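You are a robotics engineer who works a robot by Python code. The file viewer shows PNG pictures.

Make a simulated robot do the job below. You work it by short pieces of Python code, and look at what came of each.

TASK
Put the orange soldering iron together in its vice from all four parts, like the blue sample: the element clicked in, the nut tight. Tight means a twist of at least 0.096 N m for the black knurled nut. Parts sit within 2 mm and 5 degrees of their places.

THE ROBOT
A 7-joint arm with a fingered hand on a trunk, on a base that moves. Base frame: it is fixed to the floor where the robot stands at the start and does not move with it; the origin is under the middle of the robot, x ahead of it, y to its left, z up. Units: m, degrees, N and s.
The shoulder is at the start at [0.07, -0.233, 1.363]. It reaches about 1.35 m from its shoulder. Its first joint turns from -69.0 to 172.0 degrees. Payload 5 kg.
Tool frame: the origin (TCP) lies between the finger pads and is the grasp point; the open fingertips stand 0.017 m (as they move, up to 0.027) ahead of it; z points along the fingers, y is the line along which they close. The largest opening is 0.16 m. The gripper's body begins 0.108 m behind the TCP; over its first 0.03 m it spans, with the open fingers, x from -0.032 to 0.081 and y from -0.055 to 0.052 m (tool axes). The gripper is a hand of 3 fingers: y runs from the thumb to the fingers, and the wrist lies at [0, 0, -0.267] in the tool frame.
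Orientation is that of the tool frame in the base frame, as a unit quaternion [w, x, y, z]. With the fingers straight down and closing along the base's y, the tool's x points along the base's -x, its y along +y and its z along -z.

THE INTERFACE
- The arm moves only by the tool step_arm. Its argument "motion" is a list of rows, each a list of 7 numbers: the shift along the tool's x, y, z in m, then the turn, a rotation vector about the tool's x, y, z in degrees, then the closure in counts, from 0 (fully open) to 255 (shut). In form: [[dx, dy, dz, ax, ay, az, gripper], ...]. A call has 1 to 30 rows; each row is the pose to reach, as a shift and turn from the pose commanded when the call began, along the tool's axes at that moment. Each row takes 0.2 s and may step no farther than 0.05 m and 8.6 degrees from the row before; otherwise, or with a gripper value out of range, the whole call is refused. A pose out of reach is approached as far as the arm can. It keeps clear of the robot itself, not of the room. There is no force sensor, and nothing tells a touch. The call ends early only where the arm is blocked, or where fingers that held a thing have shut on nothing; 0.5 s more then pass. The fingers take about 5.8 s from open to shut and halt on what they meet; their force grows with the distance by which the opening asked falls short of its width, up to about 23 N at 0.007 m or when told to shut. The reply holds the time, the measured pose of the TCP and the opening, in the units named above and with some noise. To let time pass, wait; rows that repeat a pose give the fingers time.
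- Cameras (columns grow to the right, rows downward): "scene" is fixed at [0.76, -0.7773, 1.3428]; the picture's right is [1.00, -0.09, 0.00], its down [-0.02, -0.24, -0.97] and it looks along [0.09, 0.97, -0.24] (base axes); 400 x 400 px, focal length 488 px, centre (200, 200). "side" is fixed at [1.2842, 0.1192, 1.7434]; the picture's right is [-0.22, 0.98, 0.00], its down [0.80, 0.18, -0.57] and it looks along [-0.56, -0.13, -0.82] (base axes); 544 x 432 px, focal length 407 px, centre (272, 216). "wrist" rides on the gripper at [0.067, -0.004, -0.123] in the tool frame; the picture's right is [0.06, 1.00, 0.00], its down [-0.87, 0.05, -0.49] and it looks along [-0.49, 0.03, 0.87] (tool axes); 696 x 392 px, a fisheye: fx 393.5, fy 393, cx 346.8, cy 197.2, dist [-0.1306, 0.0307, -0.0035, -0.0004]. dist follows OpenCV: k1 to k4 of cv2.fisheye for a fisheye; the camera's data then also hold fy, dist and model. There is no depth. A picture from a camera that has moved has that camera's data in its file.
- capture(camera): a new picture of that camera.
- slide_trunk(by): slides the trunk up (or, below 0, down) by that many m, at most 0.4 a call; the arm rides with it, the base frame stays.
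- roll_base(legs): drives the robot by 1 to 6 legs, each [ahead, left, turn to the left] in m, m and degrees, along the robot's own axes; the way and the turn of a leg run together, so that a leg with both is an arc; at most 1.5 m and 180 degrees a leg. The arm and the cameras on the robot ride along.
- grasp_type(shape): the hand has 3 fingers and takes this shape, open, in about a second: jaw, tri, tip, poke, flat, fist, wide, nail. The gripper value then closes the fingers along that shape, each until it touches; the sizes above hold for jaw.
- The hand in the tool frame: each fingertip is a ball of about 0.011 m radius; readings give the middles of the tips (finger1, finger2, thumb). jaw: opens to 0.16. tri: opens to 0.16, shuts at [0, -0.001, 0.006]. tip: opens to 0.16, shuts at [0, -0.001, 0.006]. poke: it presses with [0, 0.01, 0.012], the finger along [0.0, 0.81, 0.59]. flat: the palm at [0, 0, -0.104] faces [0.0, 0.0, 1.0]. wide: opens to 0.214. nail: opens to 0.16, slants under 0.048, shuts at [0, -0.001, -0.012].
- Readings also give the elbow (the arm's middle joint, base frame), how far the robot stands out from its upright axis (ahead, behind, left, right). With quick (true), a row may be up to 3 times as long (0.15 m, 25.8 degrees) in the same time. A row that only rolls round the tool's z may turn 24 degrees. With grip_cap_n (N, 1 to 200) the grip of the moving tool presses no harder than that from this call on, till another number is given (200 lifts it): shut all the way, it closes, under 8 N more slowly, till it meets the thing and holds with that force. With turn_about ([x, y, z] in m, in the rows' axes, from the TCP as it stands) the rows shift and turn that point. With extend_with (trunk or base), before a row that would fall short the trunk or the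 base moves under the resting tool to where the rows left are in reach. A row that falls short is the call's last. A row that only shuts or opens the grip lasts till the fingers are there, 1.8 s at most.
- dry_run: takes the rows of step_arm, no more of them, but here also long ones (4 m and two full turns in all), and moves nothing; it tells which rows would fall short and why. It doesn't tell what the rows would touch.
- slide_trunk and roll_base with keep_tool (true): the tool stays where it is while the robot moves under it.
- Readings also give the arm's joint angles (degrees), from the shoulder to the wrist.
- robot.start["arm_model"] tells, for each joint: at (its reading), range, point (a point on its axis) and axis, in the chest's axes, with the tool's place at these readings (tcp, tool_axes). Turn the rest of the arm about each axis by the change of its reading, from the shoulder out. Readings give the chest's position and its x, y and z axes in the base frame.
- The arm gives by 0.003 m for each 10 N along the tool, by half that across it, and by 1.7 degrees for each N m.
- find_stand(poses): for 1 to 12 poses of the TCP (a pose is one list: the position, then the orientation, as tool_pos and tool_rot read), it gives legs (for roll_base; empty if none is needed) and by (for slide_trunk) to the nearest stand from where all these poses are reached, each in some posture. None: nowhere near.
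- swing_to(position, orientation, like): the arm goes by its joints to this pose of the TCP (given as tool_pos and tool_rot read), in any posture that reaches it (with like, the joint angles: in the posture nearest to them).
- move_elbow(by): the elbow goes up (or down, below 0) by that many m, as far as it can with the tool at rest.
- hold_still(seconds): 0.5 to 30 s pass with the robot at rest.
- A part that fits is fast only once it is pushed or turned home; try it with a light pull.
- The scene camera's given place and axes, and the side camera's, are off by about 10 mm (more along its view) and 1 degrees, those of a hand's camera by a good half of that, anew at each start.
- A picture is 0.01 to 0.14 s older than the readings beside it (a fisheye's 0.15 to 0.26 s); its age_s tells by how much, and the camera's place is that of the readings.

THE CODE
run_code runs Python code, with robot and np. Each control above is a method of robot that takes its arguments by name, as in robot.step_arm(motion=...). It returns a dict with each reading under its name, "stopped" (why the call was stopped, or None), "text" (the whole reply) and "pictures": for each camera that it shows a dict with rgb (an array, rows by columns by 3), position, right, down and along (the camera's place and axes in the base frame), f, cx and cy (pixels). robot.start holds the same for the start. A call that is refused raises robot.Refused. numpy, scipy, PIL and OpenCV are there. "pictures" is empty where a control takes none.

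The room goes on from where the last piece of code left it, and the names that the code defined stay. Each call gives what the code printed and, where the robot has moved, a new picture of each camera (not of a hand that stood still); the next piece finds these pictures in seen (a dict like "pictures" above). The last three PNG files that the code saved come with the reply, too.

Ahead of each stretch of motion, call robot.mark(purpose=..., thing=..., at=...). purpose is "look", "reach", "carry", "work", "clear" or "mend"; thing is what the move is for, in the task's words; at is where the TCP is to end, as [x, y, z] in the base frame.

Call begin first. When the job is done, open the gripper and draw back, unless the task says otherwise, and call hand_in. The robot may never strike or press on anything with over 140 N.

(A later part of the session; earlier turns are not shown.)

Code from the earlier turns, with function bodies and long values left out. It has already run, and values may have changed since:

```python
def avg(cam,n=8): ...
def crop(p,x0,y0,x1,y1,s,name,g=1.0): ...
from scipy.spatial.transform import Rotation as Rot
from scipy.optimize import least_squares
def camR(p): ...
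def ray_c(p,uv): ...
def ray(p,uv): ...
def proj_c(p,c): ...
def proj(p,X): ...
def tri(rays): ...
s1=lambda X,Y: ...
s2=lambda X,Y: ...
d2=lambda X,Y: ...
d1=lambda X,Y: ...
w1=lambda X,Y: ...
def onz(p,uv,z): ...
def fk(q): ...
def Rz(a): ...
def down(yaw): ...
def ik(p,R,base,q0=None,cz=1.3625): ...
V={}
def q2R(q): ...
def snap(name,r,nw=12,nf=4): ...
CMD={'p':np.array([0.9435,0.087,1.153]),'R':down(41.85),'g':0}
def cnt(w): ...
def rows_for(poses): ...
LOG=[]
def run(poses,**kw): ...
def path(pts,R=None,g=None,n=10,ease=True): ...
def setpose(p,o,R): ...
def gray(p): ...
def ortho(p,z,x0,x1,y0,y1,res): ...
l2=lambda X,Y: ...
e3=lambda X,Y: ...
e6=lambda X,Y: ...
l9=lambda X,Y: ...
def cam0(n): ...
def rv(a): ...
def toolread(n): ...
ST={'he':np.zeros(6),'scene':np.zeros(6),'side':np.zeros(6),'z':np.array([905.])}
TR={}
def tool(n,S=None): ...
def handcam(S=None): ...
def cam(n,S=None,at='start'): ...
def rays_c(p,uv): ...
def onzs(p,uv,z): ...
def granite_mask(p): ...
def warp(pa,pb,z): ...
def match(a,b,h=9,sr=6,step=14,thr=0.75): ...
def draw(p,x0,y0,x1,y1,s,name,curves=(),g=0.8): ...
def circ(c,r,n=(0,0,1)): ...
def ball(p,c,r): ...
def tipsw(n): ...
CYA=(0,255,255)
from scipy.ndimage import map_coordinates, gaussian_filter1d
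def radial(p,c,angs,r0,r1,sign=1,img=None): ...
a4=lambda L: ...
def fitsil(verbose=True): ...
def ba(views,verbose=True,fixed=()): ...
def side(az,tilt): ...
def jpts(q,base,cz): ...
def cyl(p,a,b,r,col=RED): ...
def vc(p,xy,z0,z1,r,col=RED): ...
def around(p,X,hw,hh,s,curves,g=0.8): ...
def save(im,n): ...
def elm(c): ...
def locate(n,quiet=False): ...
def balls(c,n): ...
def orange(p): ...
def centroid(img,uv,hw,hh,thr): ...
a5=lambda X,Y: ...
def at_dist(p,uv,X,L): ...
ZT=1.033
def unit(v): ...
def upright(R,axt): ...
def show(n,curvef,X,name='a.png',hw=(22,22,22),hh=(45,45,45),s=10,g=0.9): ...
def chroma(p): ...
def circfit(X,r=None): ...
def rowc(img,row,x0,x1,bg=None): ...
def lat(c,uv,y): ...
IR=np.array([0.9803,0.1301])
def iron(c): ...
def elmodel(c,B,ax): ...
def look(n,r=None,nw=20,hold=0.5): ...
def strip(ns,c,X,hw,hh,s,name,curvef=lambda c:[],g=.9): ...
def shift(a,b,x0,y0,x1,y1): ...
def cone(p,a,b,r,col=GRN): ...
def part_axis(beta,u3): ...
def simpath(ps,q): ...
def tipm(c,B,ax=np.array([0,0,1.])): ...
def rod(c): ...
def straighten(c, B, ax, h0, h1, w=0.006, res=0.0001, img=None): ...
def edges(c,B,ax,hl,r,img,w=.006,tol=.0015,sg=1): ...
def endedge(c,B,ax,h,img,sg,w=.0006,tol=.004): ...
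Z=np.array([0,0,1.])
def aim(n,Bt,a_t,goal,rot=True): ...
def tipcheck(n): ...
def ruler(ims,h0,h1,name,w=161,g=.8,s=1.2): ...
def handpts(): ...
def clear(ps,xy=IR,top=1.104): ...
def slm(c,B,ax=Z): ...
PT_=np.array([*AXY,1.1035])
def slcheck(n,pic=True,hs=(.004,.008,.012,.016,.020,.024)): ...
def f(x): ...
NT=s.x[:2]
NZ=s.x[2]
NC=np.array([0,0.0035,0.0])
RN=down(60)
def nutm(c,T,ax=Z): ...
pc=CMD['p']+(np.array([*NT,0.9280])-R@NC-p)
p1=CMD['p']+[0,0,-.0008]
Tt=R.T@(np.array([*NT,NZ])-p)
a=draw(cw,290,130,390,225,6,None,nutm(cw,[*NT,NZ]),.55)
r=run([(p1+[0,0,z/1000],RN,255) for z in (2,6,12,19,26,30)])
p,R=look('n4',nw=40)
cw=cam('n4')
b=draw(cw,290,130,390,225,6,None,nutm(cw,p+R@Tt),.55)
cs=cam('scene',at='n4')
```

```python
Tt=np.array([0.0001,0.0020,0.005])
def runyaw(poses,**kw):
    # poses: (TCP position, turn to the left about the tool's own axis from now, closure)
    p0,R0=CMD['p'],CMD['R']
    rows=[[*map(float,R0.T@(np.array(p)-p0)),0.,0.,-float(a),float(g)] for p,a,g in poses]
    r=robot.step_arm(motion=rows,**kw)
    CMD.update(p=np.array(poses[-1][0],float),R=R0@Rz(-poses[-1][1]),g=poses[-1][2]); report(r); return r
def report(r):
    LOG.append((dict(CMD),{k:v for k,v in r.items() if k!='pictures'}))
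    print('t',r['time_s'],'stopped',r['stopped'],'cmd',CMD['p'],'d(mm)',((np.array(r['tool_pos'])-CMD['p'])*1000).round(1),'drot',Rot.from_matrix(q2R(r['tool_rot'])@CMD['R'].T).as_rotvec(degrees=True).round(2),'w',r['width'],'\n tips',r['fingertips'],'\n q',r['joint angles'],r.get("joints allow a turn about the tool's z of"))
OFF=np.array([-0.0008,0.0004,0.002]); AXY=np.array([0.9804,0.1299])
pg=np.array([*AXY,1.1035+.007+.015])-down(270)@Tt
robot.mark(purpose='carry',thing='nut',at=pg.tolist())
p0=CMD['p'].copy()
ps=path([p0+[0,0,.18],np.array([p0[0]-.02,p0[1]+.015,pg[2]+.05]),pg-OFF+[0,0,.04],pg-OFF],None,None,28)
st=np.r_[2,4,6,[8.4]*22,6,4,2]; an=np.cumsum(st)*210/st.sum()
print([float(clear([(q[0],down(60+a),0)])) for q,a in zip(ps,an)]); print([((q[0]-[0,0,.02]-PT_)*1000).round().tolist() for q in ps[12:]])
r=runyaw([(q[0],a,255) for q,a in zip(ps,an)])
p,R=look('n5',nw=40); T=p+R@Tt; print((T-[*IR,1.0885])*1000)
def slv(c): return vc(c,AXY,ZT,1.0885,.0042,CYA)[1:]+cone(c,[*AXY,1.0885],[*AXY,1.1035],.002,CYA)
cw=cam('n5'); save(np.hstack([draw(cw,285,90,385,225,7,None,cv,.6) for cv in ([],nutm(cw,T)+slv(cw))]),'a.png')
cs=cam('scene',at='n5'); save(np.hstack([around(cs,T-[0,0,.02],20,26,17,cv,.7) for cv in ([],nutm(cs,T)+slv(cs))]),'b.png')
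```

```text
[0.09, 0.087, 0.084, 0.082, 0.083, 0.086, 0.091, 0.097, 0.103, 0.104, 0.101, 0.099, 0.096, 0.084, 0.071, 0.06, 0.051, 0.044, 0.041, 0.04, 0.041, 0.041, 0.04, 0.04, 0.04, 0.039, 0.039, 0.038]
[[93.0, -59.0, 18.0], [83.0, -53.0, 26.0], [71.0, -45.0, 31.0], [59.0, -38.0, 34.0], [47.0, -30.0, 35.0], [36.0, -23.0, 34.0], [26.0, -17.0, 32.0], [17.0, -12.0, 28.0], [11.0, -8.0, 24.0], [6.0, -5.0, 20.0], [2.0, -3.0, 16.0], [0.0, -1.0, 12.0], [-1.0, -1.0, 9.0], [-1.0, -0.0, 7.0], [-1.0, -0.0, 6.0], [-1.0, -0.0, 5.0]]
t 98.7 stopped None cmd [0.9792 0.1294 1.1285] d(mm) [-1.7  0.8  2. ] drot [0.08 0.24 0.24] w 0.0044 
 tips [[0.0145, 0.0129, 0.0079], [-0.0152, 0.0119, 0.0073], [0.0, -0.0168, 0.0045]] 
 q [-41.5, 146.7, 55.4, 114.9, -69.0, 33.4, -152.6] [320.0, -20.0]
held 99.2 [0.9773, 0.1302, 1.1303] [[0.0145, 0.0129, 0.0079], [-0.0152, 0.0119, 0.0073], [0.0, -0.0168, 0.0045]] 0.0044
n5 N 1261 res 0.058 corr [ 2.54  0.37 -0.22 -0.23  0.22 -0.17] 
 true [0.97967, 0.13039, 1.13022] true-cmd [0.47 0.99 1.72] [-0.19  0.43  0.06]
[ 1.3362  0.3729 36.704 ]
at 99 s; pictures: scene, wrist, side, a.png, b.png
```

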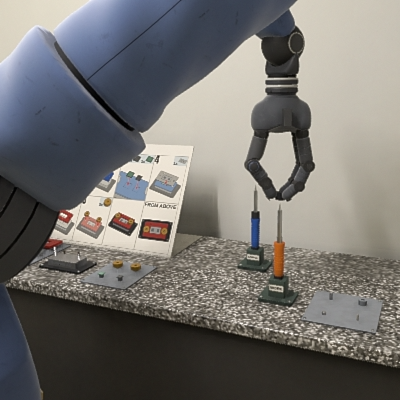

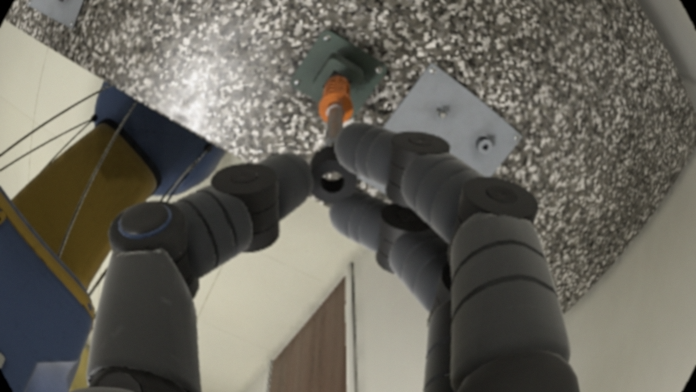

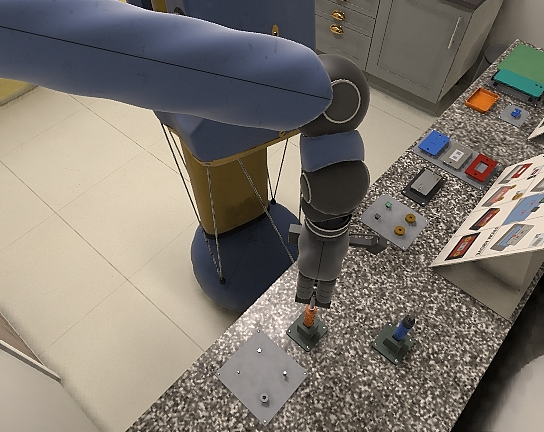

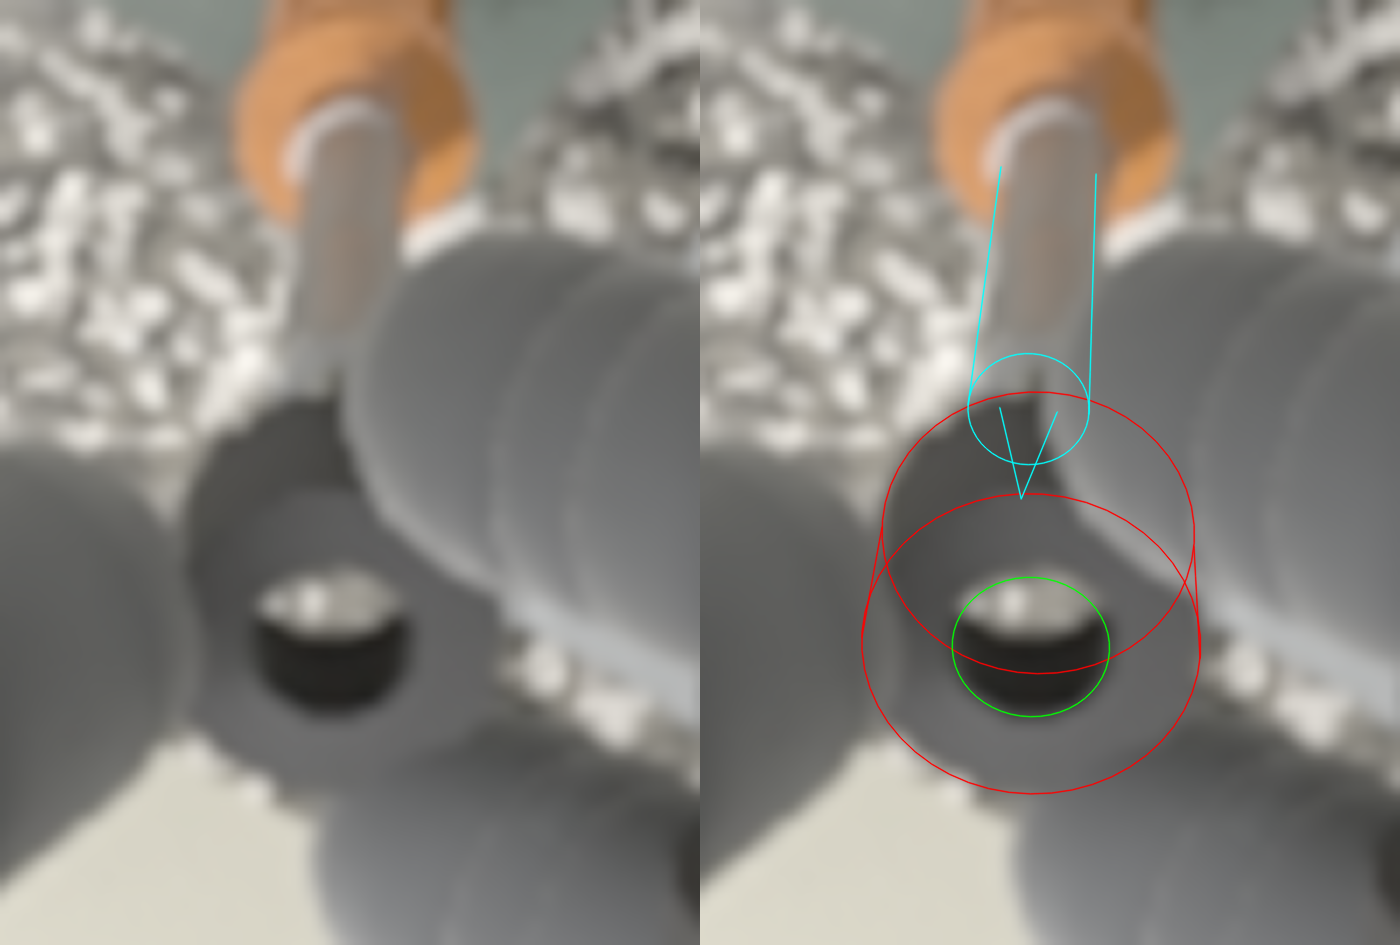

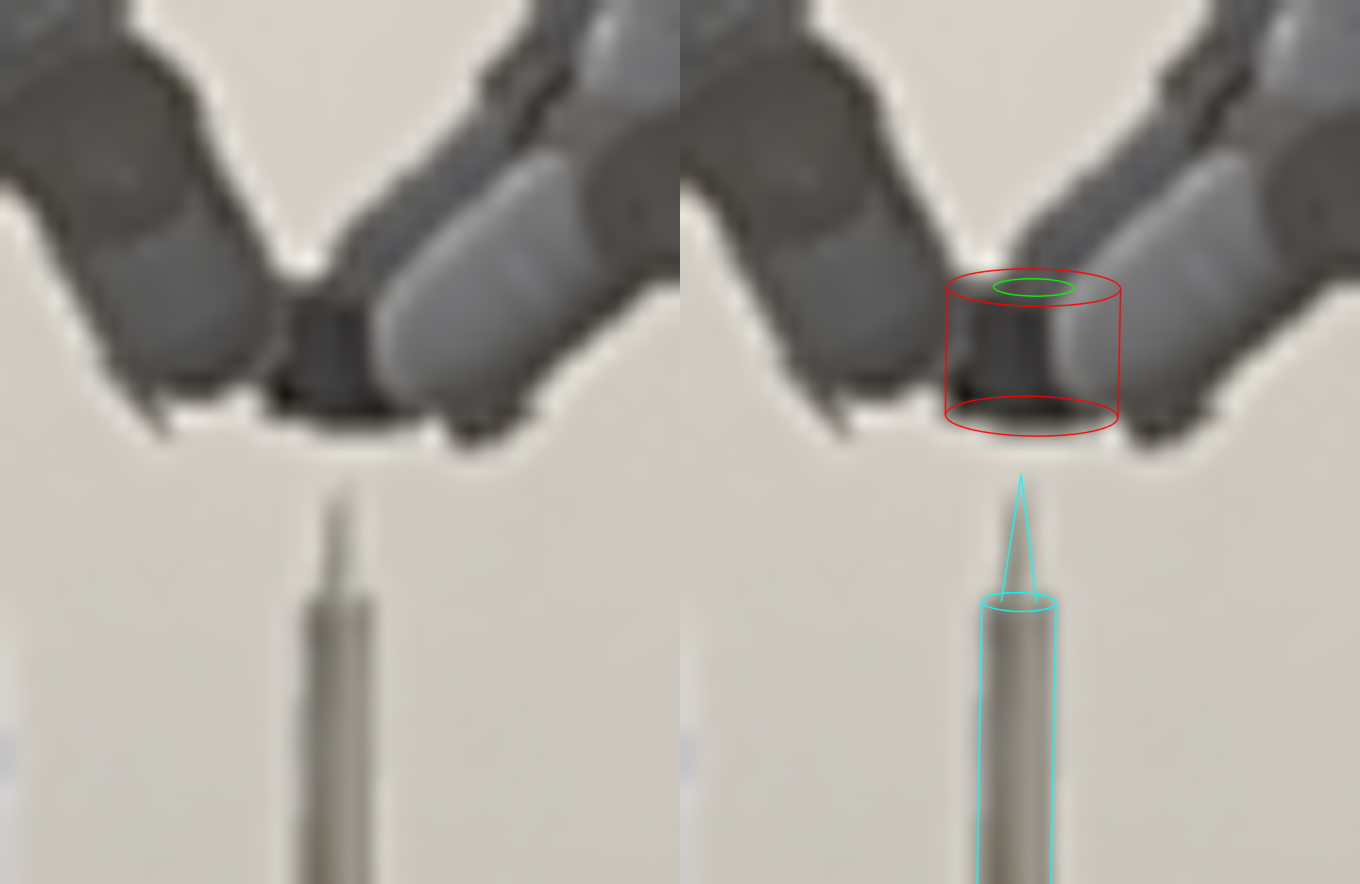

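```python
ns=[n for n in V if n in ST and n not in('start','el3','el6','base')]
P0=np.array([1.04,.09,1.03])
def f(x):
    o=[]
    for n in ns:
        p,R=tool(n); pr,Rr=TR[n]
        pt=P0+(1+x[12]/1000)*rv(x[3:6])@(p+R@x[6:9]/1000-P0)+x[:3]/1000; Rt=rv(x[3:6])@R@rv(x[9:12])
        o+=[(pt-pr)*1000/.4,Rot.from_matrix(Rt@Rr.T).as_rotvec(degrees=True)/.06]
    return np.concatenate(o+[x/[3,3,3,.3,.3,.3,1.5,1.5,1,.3,.3,.3,10]])
s=least_squares(f,np.zeros(13)); print(s.x.round(2),np.sqrt(np.diag(np.linalg.inv(s.jac.T@s.jac))).round(2),s.fun.std())
HX=s.x
cs=cam('scene',at='n5'); print(edges(cs,[*IR,1.06],Z,[-.02,-.01,0,.01,.018,.022,.026],.0042,gray(cs),w=.009,sg=-1)[:,3])
for n in ('n1','n4'):
    c=cam('side',at=n); u=proj(c,np.array([*AXY,1.0885])); g=gray(c)
    def ring(x):
        X=circ([x[0],x[1],1.0885],.0036); uv=proj(c,X); return -map_coordinates(g,[uv[:,1]-.5,uv[:,0]-.5],order=3).mean()
    best=min(((ring((AXY[0]+dx,AXY[1]+dy)),dx,dy) for dx in np.arange(-.0015,.0016,.00025) for dy in np.arange(-.0015,.0016,.00025))); print(n,np.round(best,5))
c=cam('side'); g=gray(c)
def ring(x):
    X=circ([x[0],x[1],ZT],.0048); uv=proj(c,X); return -map_coordinates(g,[uv[:,1]-.5,uv[:,0]-.5],order=3).mean()
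print('collar',np.round(min(((ring((IR[0]+dx,IR[1]+dy)),dx,dy) for dx in np.arange(-.0015,.0016,.00025) for dy in np.arange(-.0015,.0016,.00025))),5))
def nuthole(n,zt=.005,angs=range(0,181,10)):
    c=handcam(); c['rgb']=V[n]['wrist']['rgb']; u=proj(c,Tt); pts=radial(c,u,angs,7,15)
    return circfit(onzs(c,pts,zt),.00446)
print(nuthole('n5'),nuthole('n4'),nuthole('n2'),tool('n2')[1].T@(np.array([*NT,NZ])-tool('n2')[0]))
```

```text
[-0.78  0.79  2.45 -0.01 -0.08  0.09 -0.59 -1.24  2.52 -0.04  0.14  0.09 -1.21] [0.16 0.15 0.29 0.02 0.02 0.04 0.15 0.17 0.29 0.02 0.02 0.04 0.65] 1.0778259583240501
[0.42 0.42 0.22 0.15 0.25 0.22 0.12]
n1 [-209.7802    0.0005   -0.0003]
n4 [-209.891     0.0005   -0.0003]
collar [-250.0919    0.0008   -0.0008]
([0.0, 0.00208, 0.004], np.float64(0.057)) ([-0.00015, 0.002, 0.004], np.float64(0.058)) ([-0.0001, 0.0031, 0.004], np.float64(0.059)) [-0.0001  0.0031  0.005 ]
at 99 s; pictures: none, as the robot has not moved
```

```python
Tt=np.array([0.0,0.00208,0.005]); AXY=np.array([0.9802,0.1302]); UP=np.array([0,0,-1.])
pc,Rc=aim('n5',Tt,UP,[*AXY,1.0955],rot=False)
robot.mark(purpose='carry',thing='nut',at=pc.tolist())
n=8; p0=CMD['p'].copy()
r=run([(np.r_[p0[:2]+(pc-p0)[:2]*min(1,i/3),p0[2]+(pc-p0)[2]*(.5-.5*np.cos(np.pi*i/n))],Rc,255) for i in range(1,n+1)])
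def nutshow(n,g=.6):
    p,R=tool(n); T=p+R@Tt; print('nut top',((T-[*AXY,1.0385])*1000).round(2))
    cw=cam(n); save(np.hstack([draw(cw,285,110,385,245,7,None,cv,g) for cv in ([],nutm(cw,T)+slv(cw))]),'a.png')
    cs=cam('scene',at=n); save(np.hstack([around(cs,T-[0,0,.01],20,26,17,cv,.7) for cv in ([],nutm(cs,T)+slv(cs))]),'b.png')
    return T
look('n6',nw=30); T=nutshow('n6')
```

```text
t 101.0 stopped None cmd [0.9777 0.1292 1.0988] meas [0.9769, 0.129, 1.1] d(mm) [-0.8 -0.2  1.2] drot [-0.08  0.24  0.16] w 0.0044 
 tips [[0.0145, 0.0129, 0.0079], [-0.0152, 0.0119, 0.0073], [0.0, -0.0168, 0.0045]] 
 q [-43.1, 146.7, 54.4, 116.2, -67.1, 30.9, -151.2] [-0.623, 0.317]
held 101.5 [0.9769, 0.1291, 1.1002] [[0.0145, 0.0129, 0.0079], [-0.0152, 0.0119, 0.0073], [0.0, -0.0168, 0.0045]] 0.0044
n6 N 1226 res 0.058 corr [ 1.97  0.63  0.42 -0.24  0.29 -0.13] 
 true [0.97864, 0.12983, 1.10116] true-cmd [0.95 0.61 2.37] [-0.2   0.43  0.03]
nut top [ 0.48 -0.38 57.65]
at 102 s; pictures: scene, wrist, side, a.png, b.png
```

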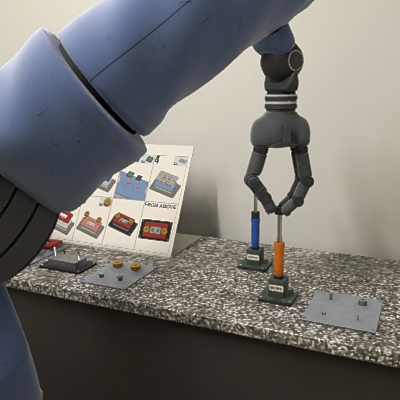

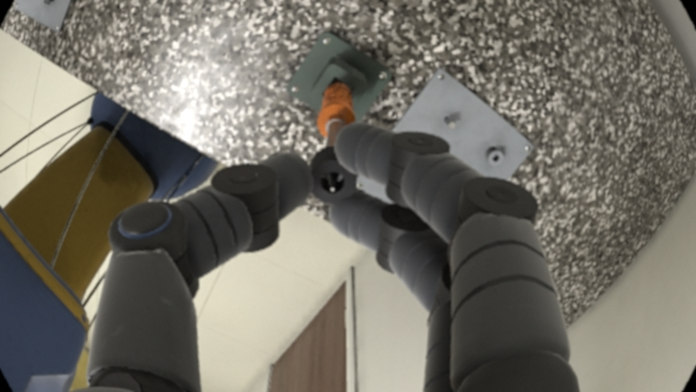

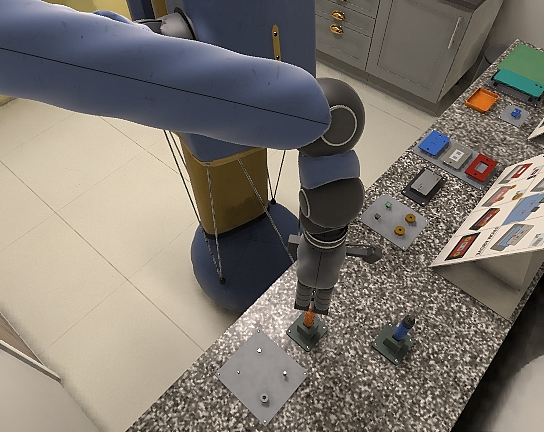

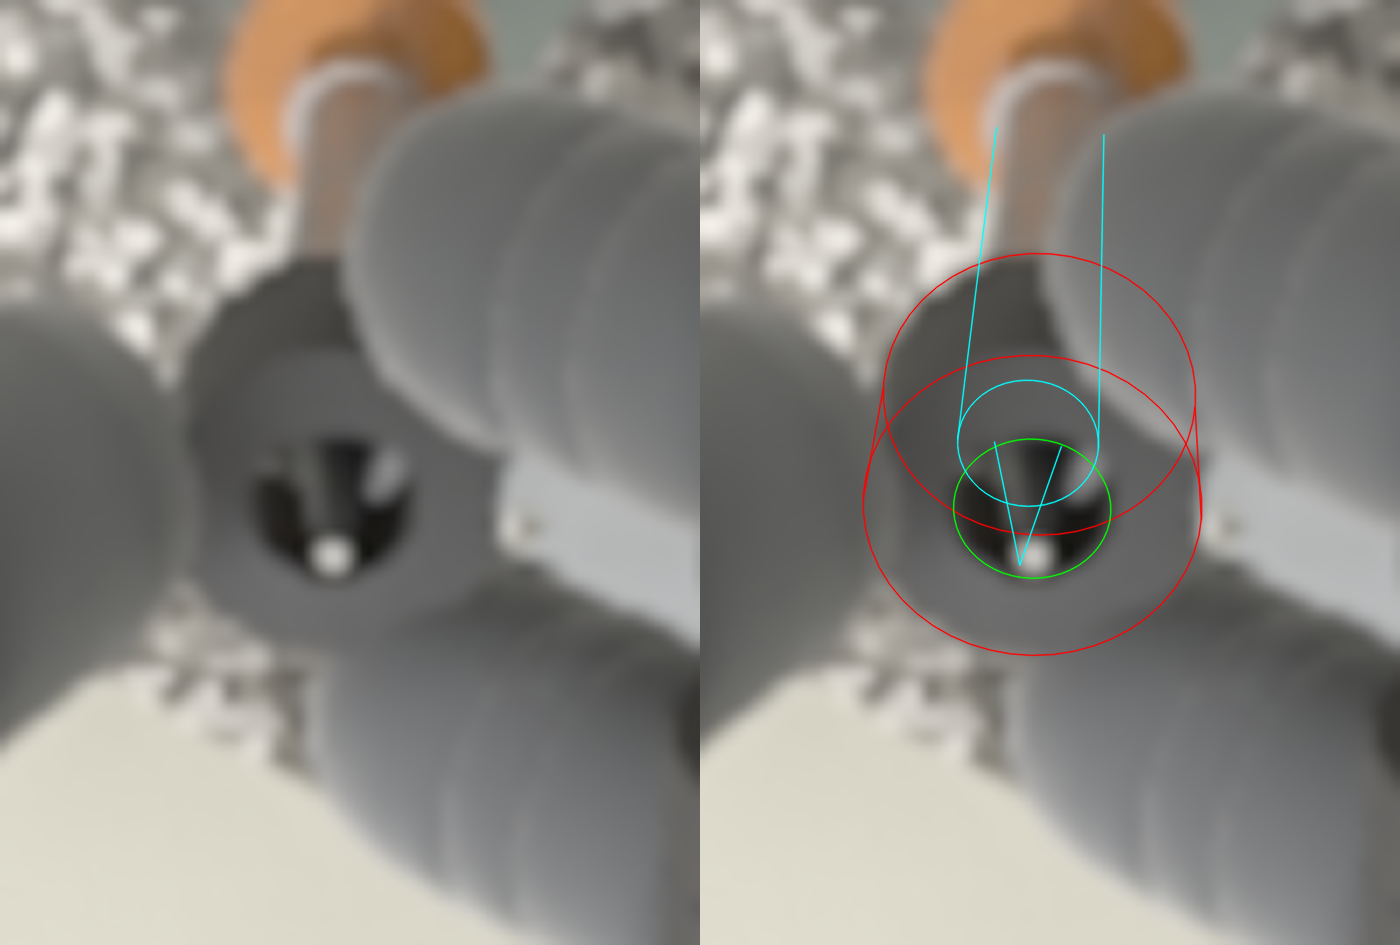

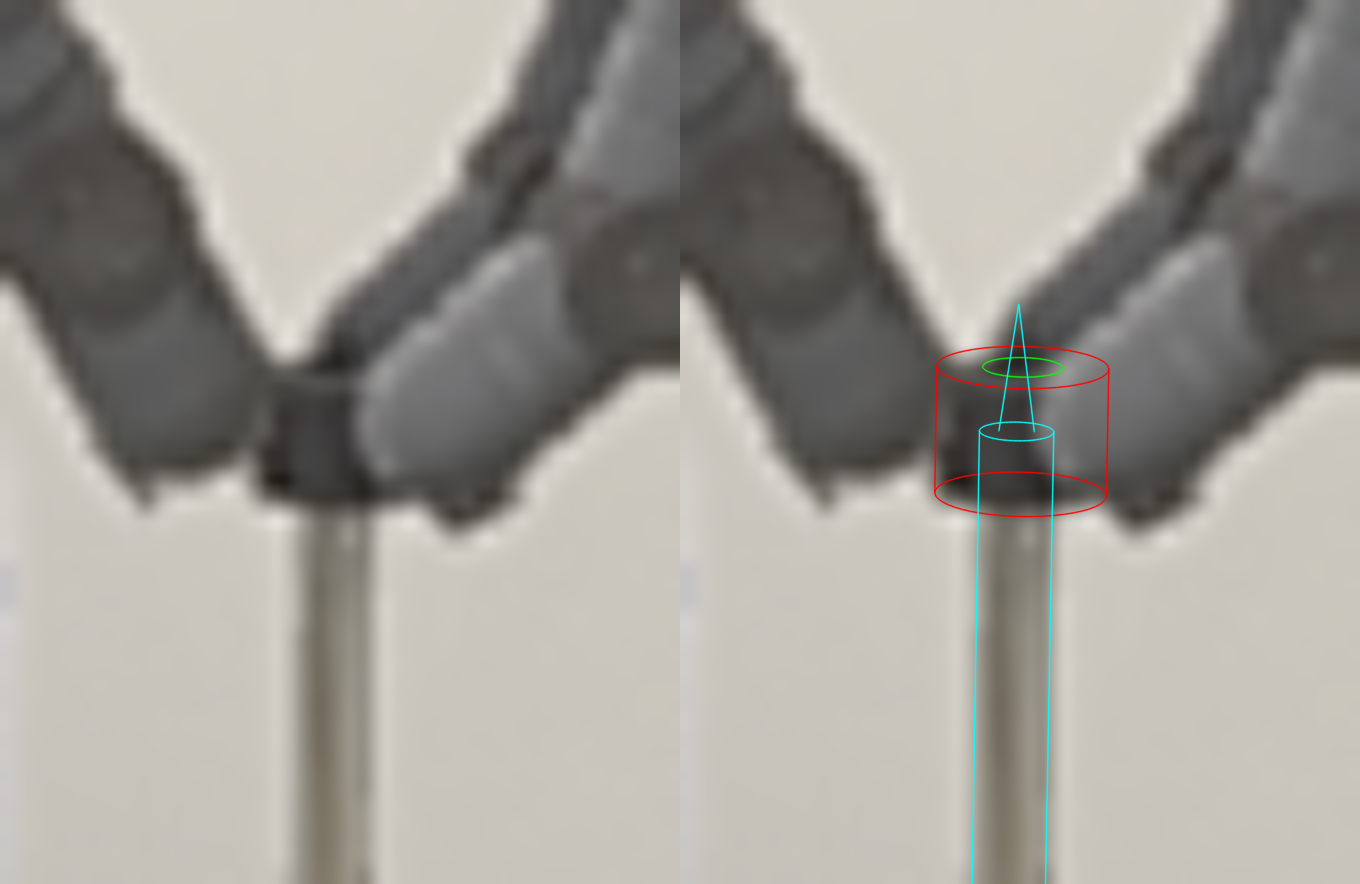

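```python
p0=CMD['p']+[-.00015,.00035,0]
robot.mark(purpose='carry',thing='nut',at=[0.9783,0.130,1.053])
r=run([(p0-[0,0,z/1000],CMD['R'],255) for z in (1,2.3,3.6,5,6.3,7.6,9)])
look('n7',nw=20); T=nutshow('n7')
```

```text
t 103.2 stopped None cmd [0.9775 0.1296 1.0898] meas [0.9766, 0.1301, 1.0906] d(mm) [-0.9  0.5  0.8] drot [-0.    0.32  0.16] w 0.0044 
 tips [[0.0145, 0.0129, 0.0079], [-0.0152, 0.0119, 0.0073], [0.0, -0.0168, 0.0045]] 
 q [-44.1, 146.6, 54.7, 116.5, -67.1, 30.0, -150.9] [-0.623, 0.317]
held 103.8 [0.9766, 0.1302, 1.0907] [[0.0145, 0.0129, 0.0079], [-0.0152, 0.0119, 0.0073], [0.0, -0.0168, 0.0045]] 0.0044
n7 N 1206 res 0.057 corr [ 0.44  1.    1.21 -0.24  0.24 -0.12] 
 true [0.97811, 0.13098, 1.09185] true-cmd [0.58 1.4  2.05] [-0.2   0.42  0.03]
nut top [-0.05  0.76 48.33]
at 104 s; pictures: scene, wrist, side, a.png, b.png
```

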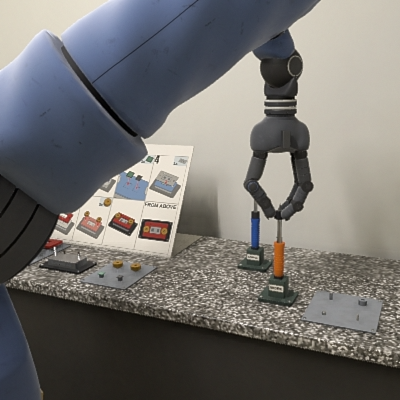

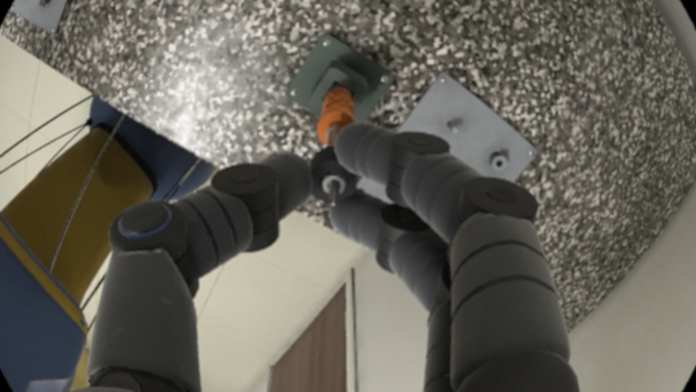

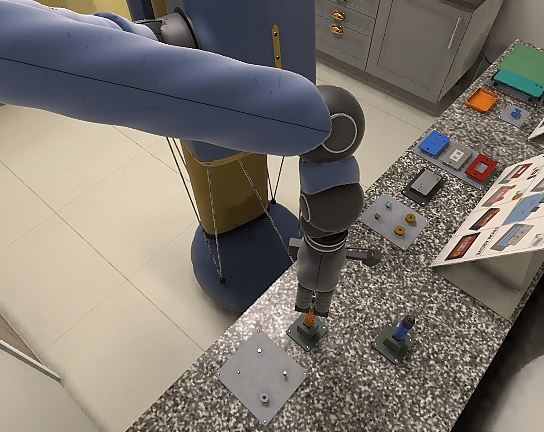

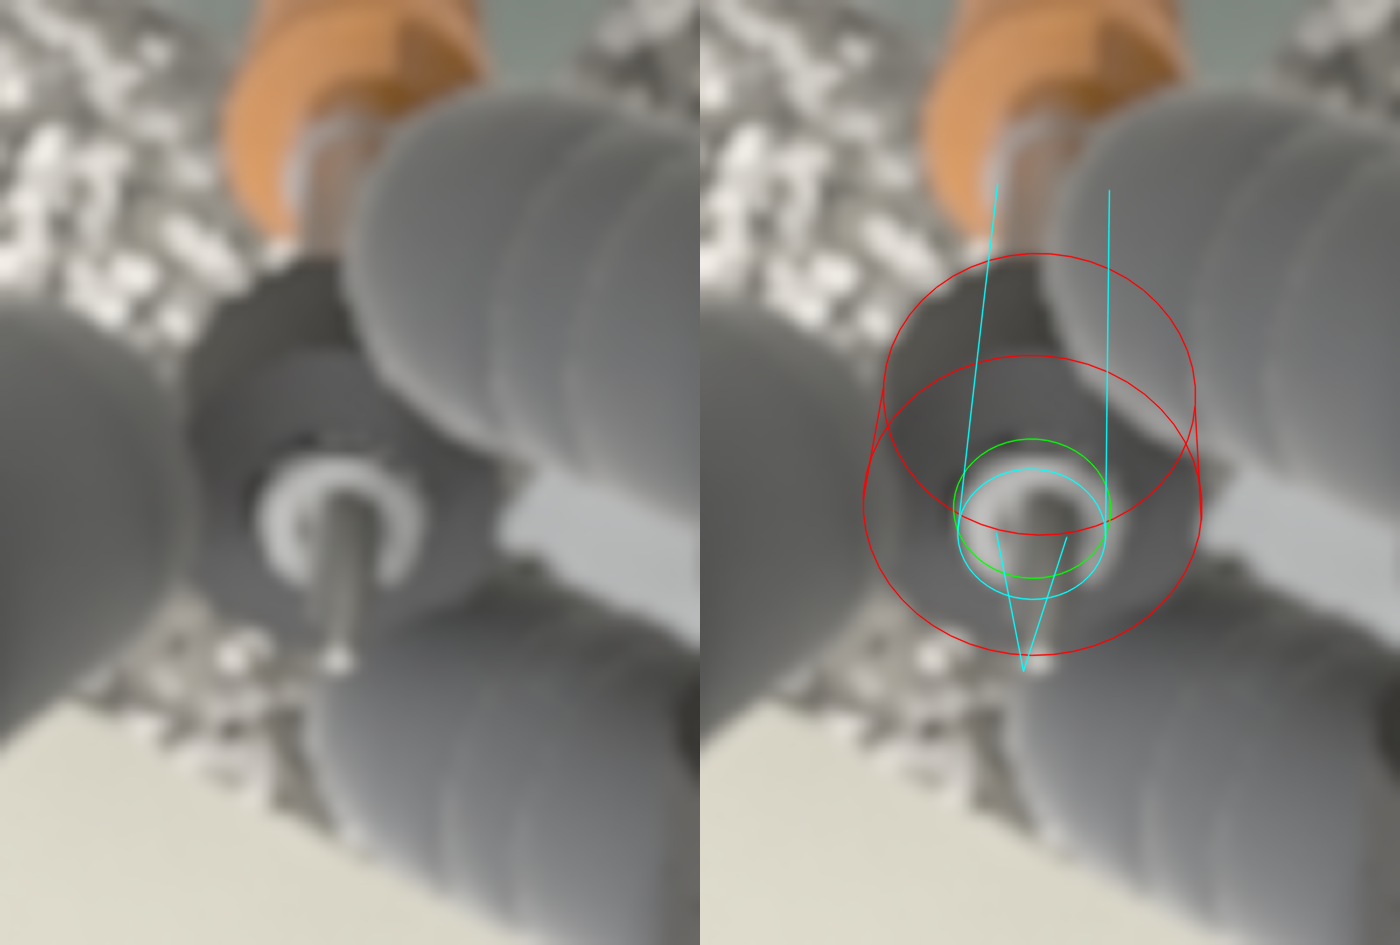

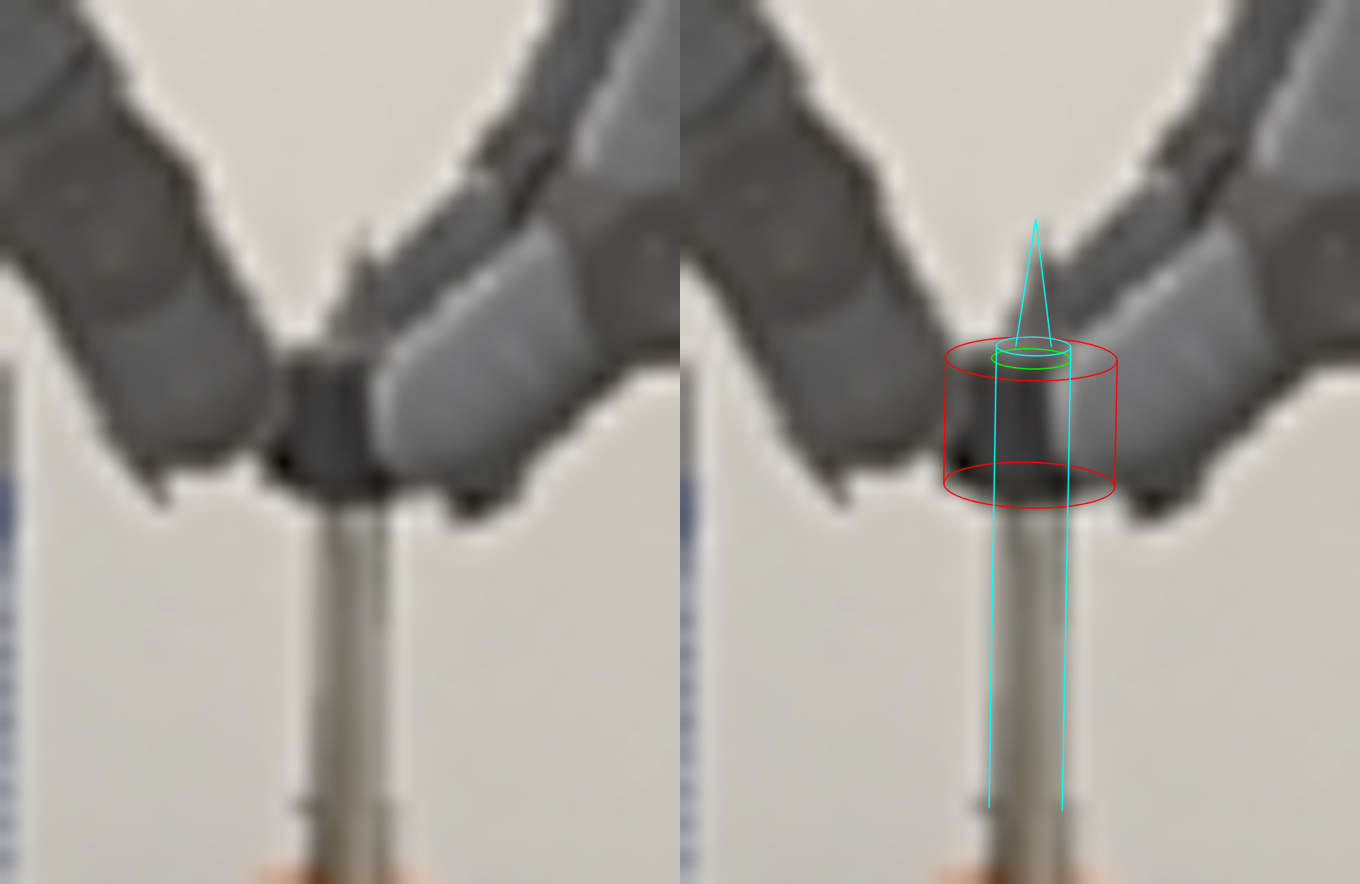

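```python
r=run(path([CMD['p']+[.0004,-.0003,-.02],CMD['p']+[.0004,-.0004,-.035],CMD['p']+[.0004,-.0004,-.0410]],n=12))
look('n8',nw=20); T=nutshow('n8')
```

```text
t 106.4 stopped None cmd [0.9779 0.1292 1.0488] meas [0.9761, 0.1291, 1.0498] d(mm) [-1.8 -0.1  1. ] drot [0.08 0.24 0.08] w 0.0044 
 tips [[0.0145, 0.0129, 0.0079], [-0.0152, 0.0119, 0.0073], [0.0, -0.0168, 0.0045]] 
 q [-46.8, 146.5, 53.7, 117.6, -65.2, 26.4, -149.7] [-0.623, 0.317]
held 106.9 [0.976, 0.1291, 1.05] [[0.0145, 0.0129, 0.0079], [-0.0152, 0.0119, 0.0073], [0.0, -0.0168, 0.0045]] 0.0044
n8 N 1158 res 0.059 corr [ 2.01  0.49  0.36 -0.26  0.2  -0.13] 
 true [0.97824, 0.13003, 1.05126] true-cmd [0.31 0.86 2.47] [-0.18  0.41  0.03]
nut top [ 0.08 -0.18  7.75]
at 107 s; pictures: scene, wrist, side, a.png, b.png
```

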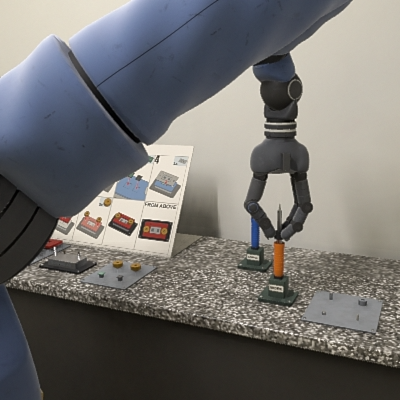

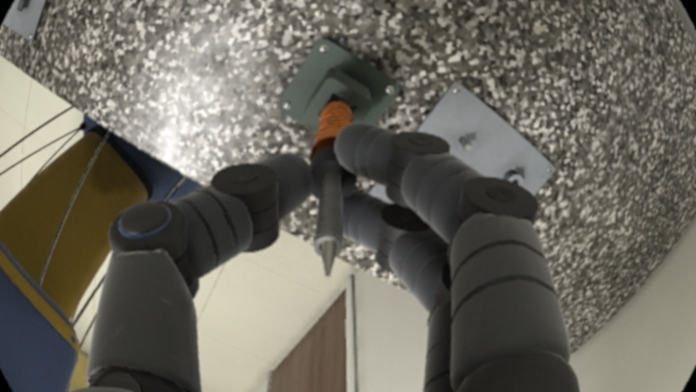

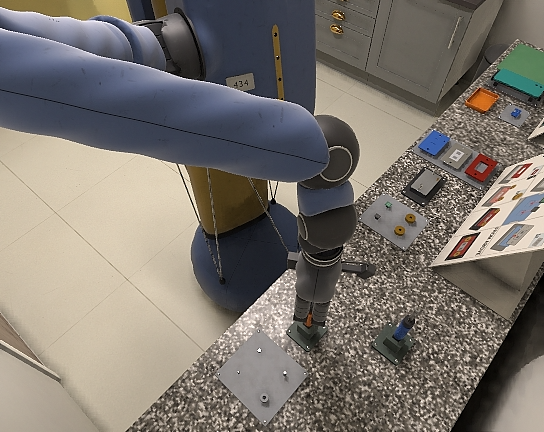

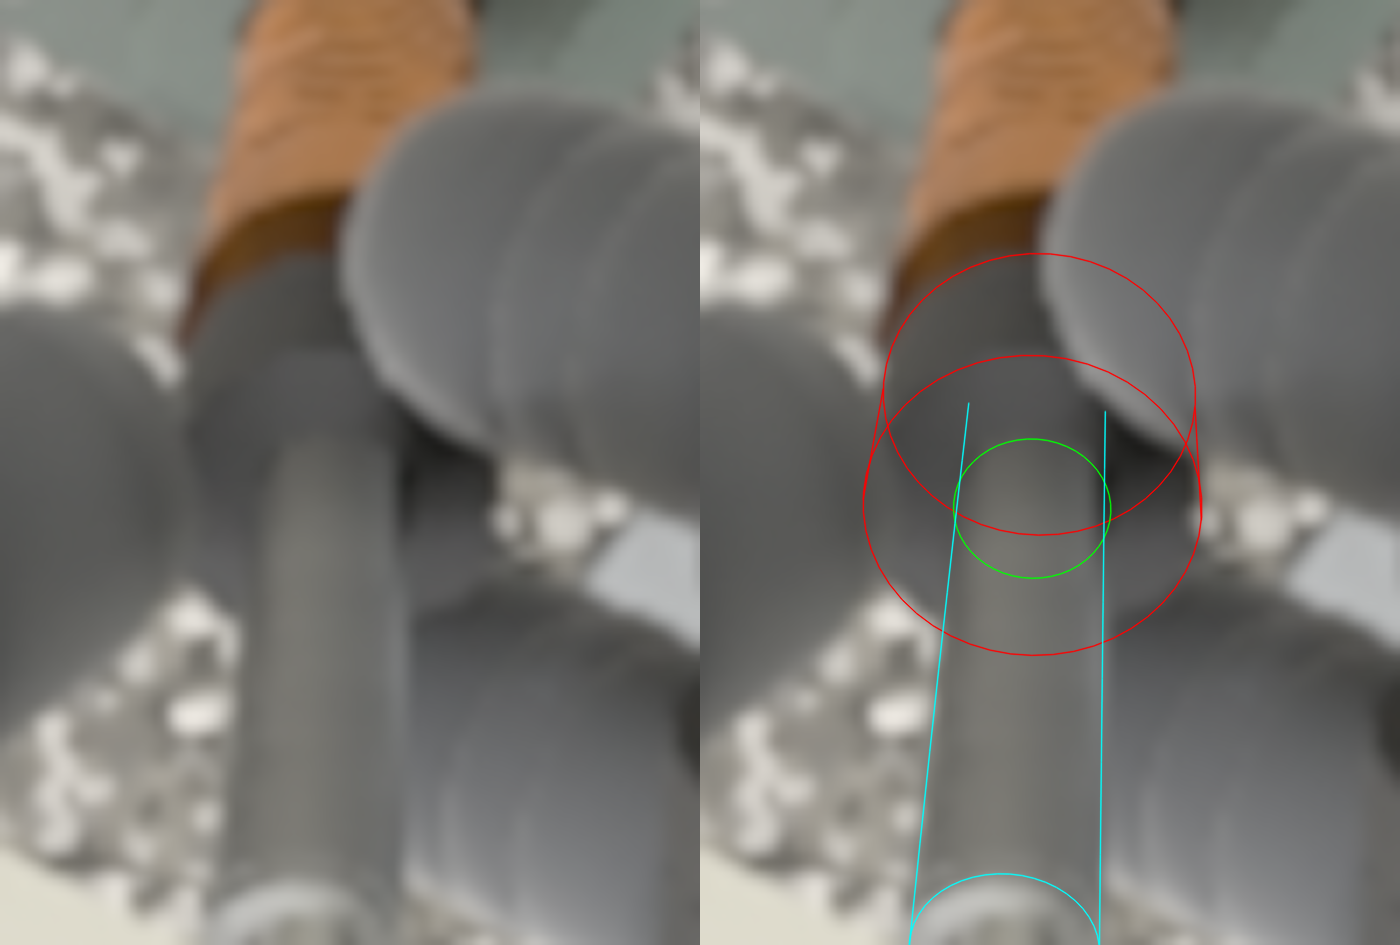

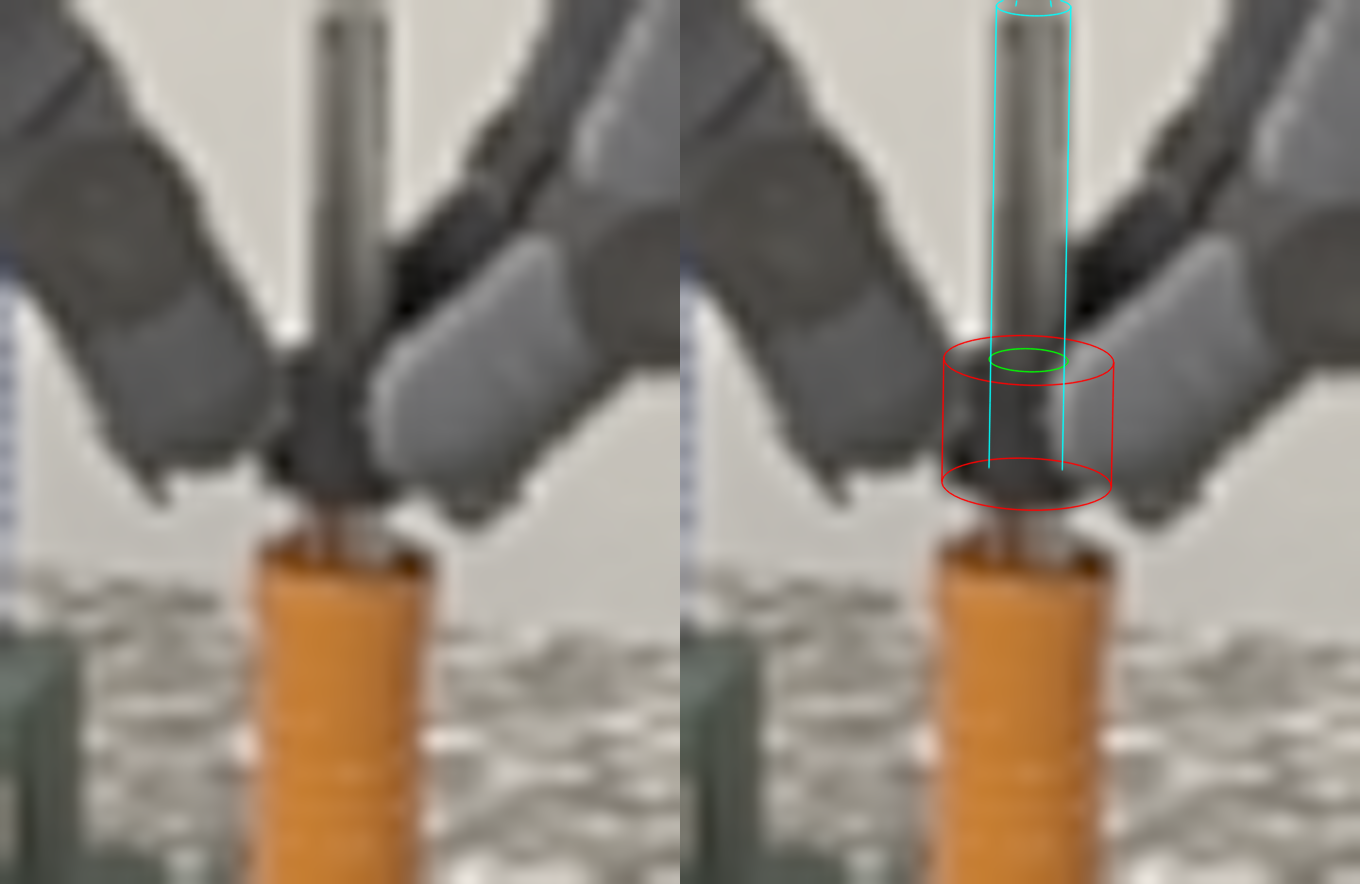

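```python
robot.mark(purpose='carry',thing='nut',at=[0.9783,0.130,1.0465])
r=run(path([CMD['p']+[.0001,0,-.005]],n=4,ease=False))
look('n9',nw=20); T=nutshow('n9')
```

```text
t 108.0 stopped None cmd [0.978  0.1292 1.0438] meas [0.9768, 0.1297, 1.0464] d(mm) [-1.2  0.5  2.6] drot [0.16 0.16 0.08] w 0.0048 
 tips [[0.0145, 0.0129, 0.0079], [-0.0152, 0.0119, 0.0073], [0.0, -0.0168, 0.0045]] 
 q [-47.1, 146.5, 53.5, 117.7, -64.9, 26.0, -149.7] [-0.623, 0.317]
held 108.5 [0.9769, 0.1298, 1.0465] [[0.0145, 0.0129, 0.0079], [-0.0152, 0.0119, 0.0073], [0.0, -0.0168, 0.0045]] 0.0048
n9 N 1146 res 0.056 corr [ 1.84  0.25  0.76 -0.23  0.24 -0.02] 
 true [0.9787, 0.13029, 1.04719] true-cmd [0.67 1.11 3.39] [-0.13  0.39  0.03]
nut top [0.55 0.08 3.67]
at 108 s; pictures: scene, wrist, side, a.png, b.png
```

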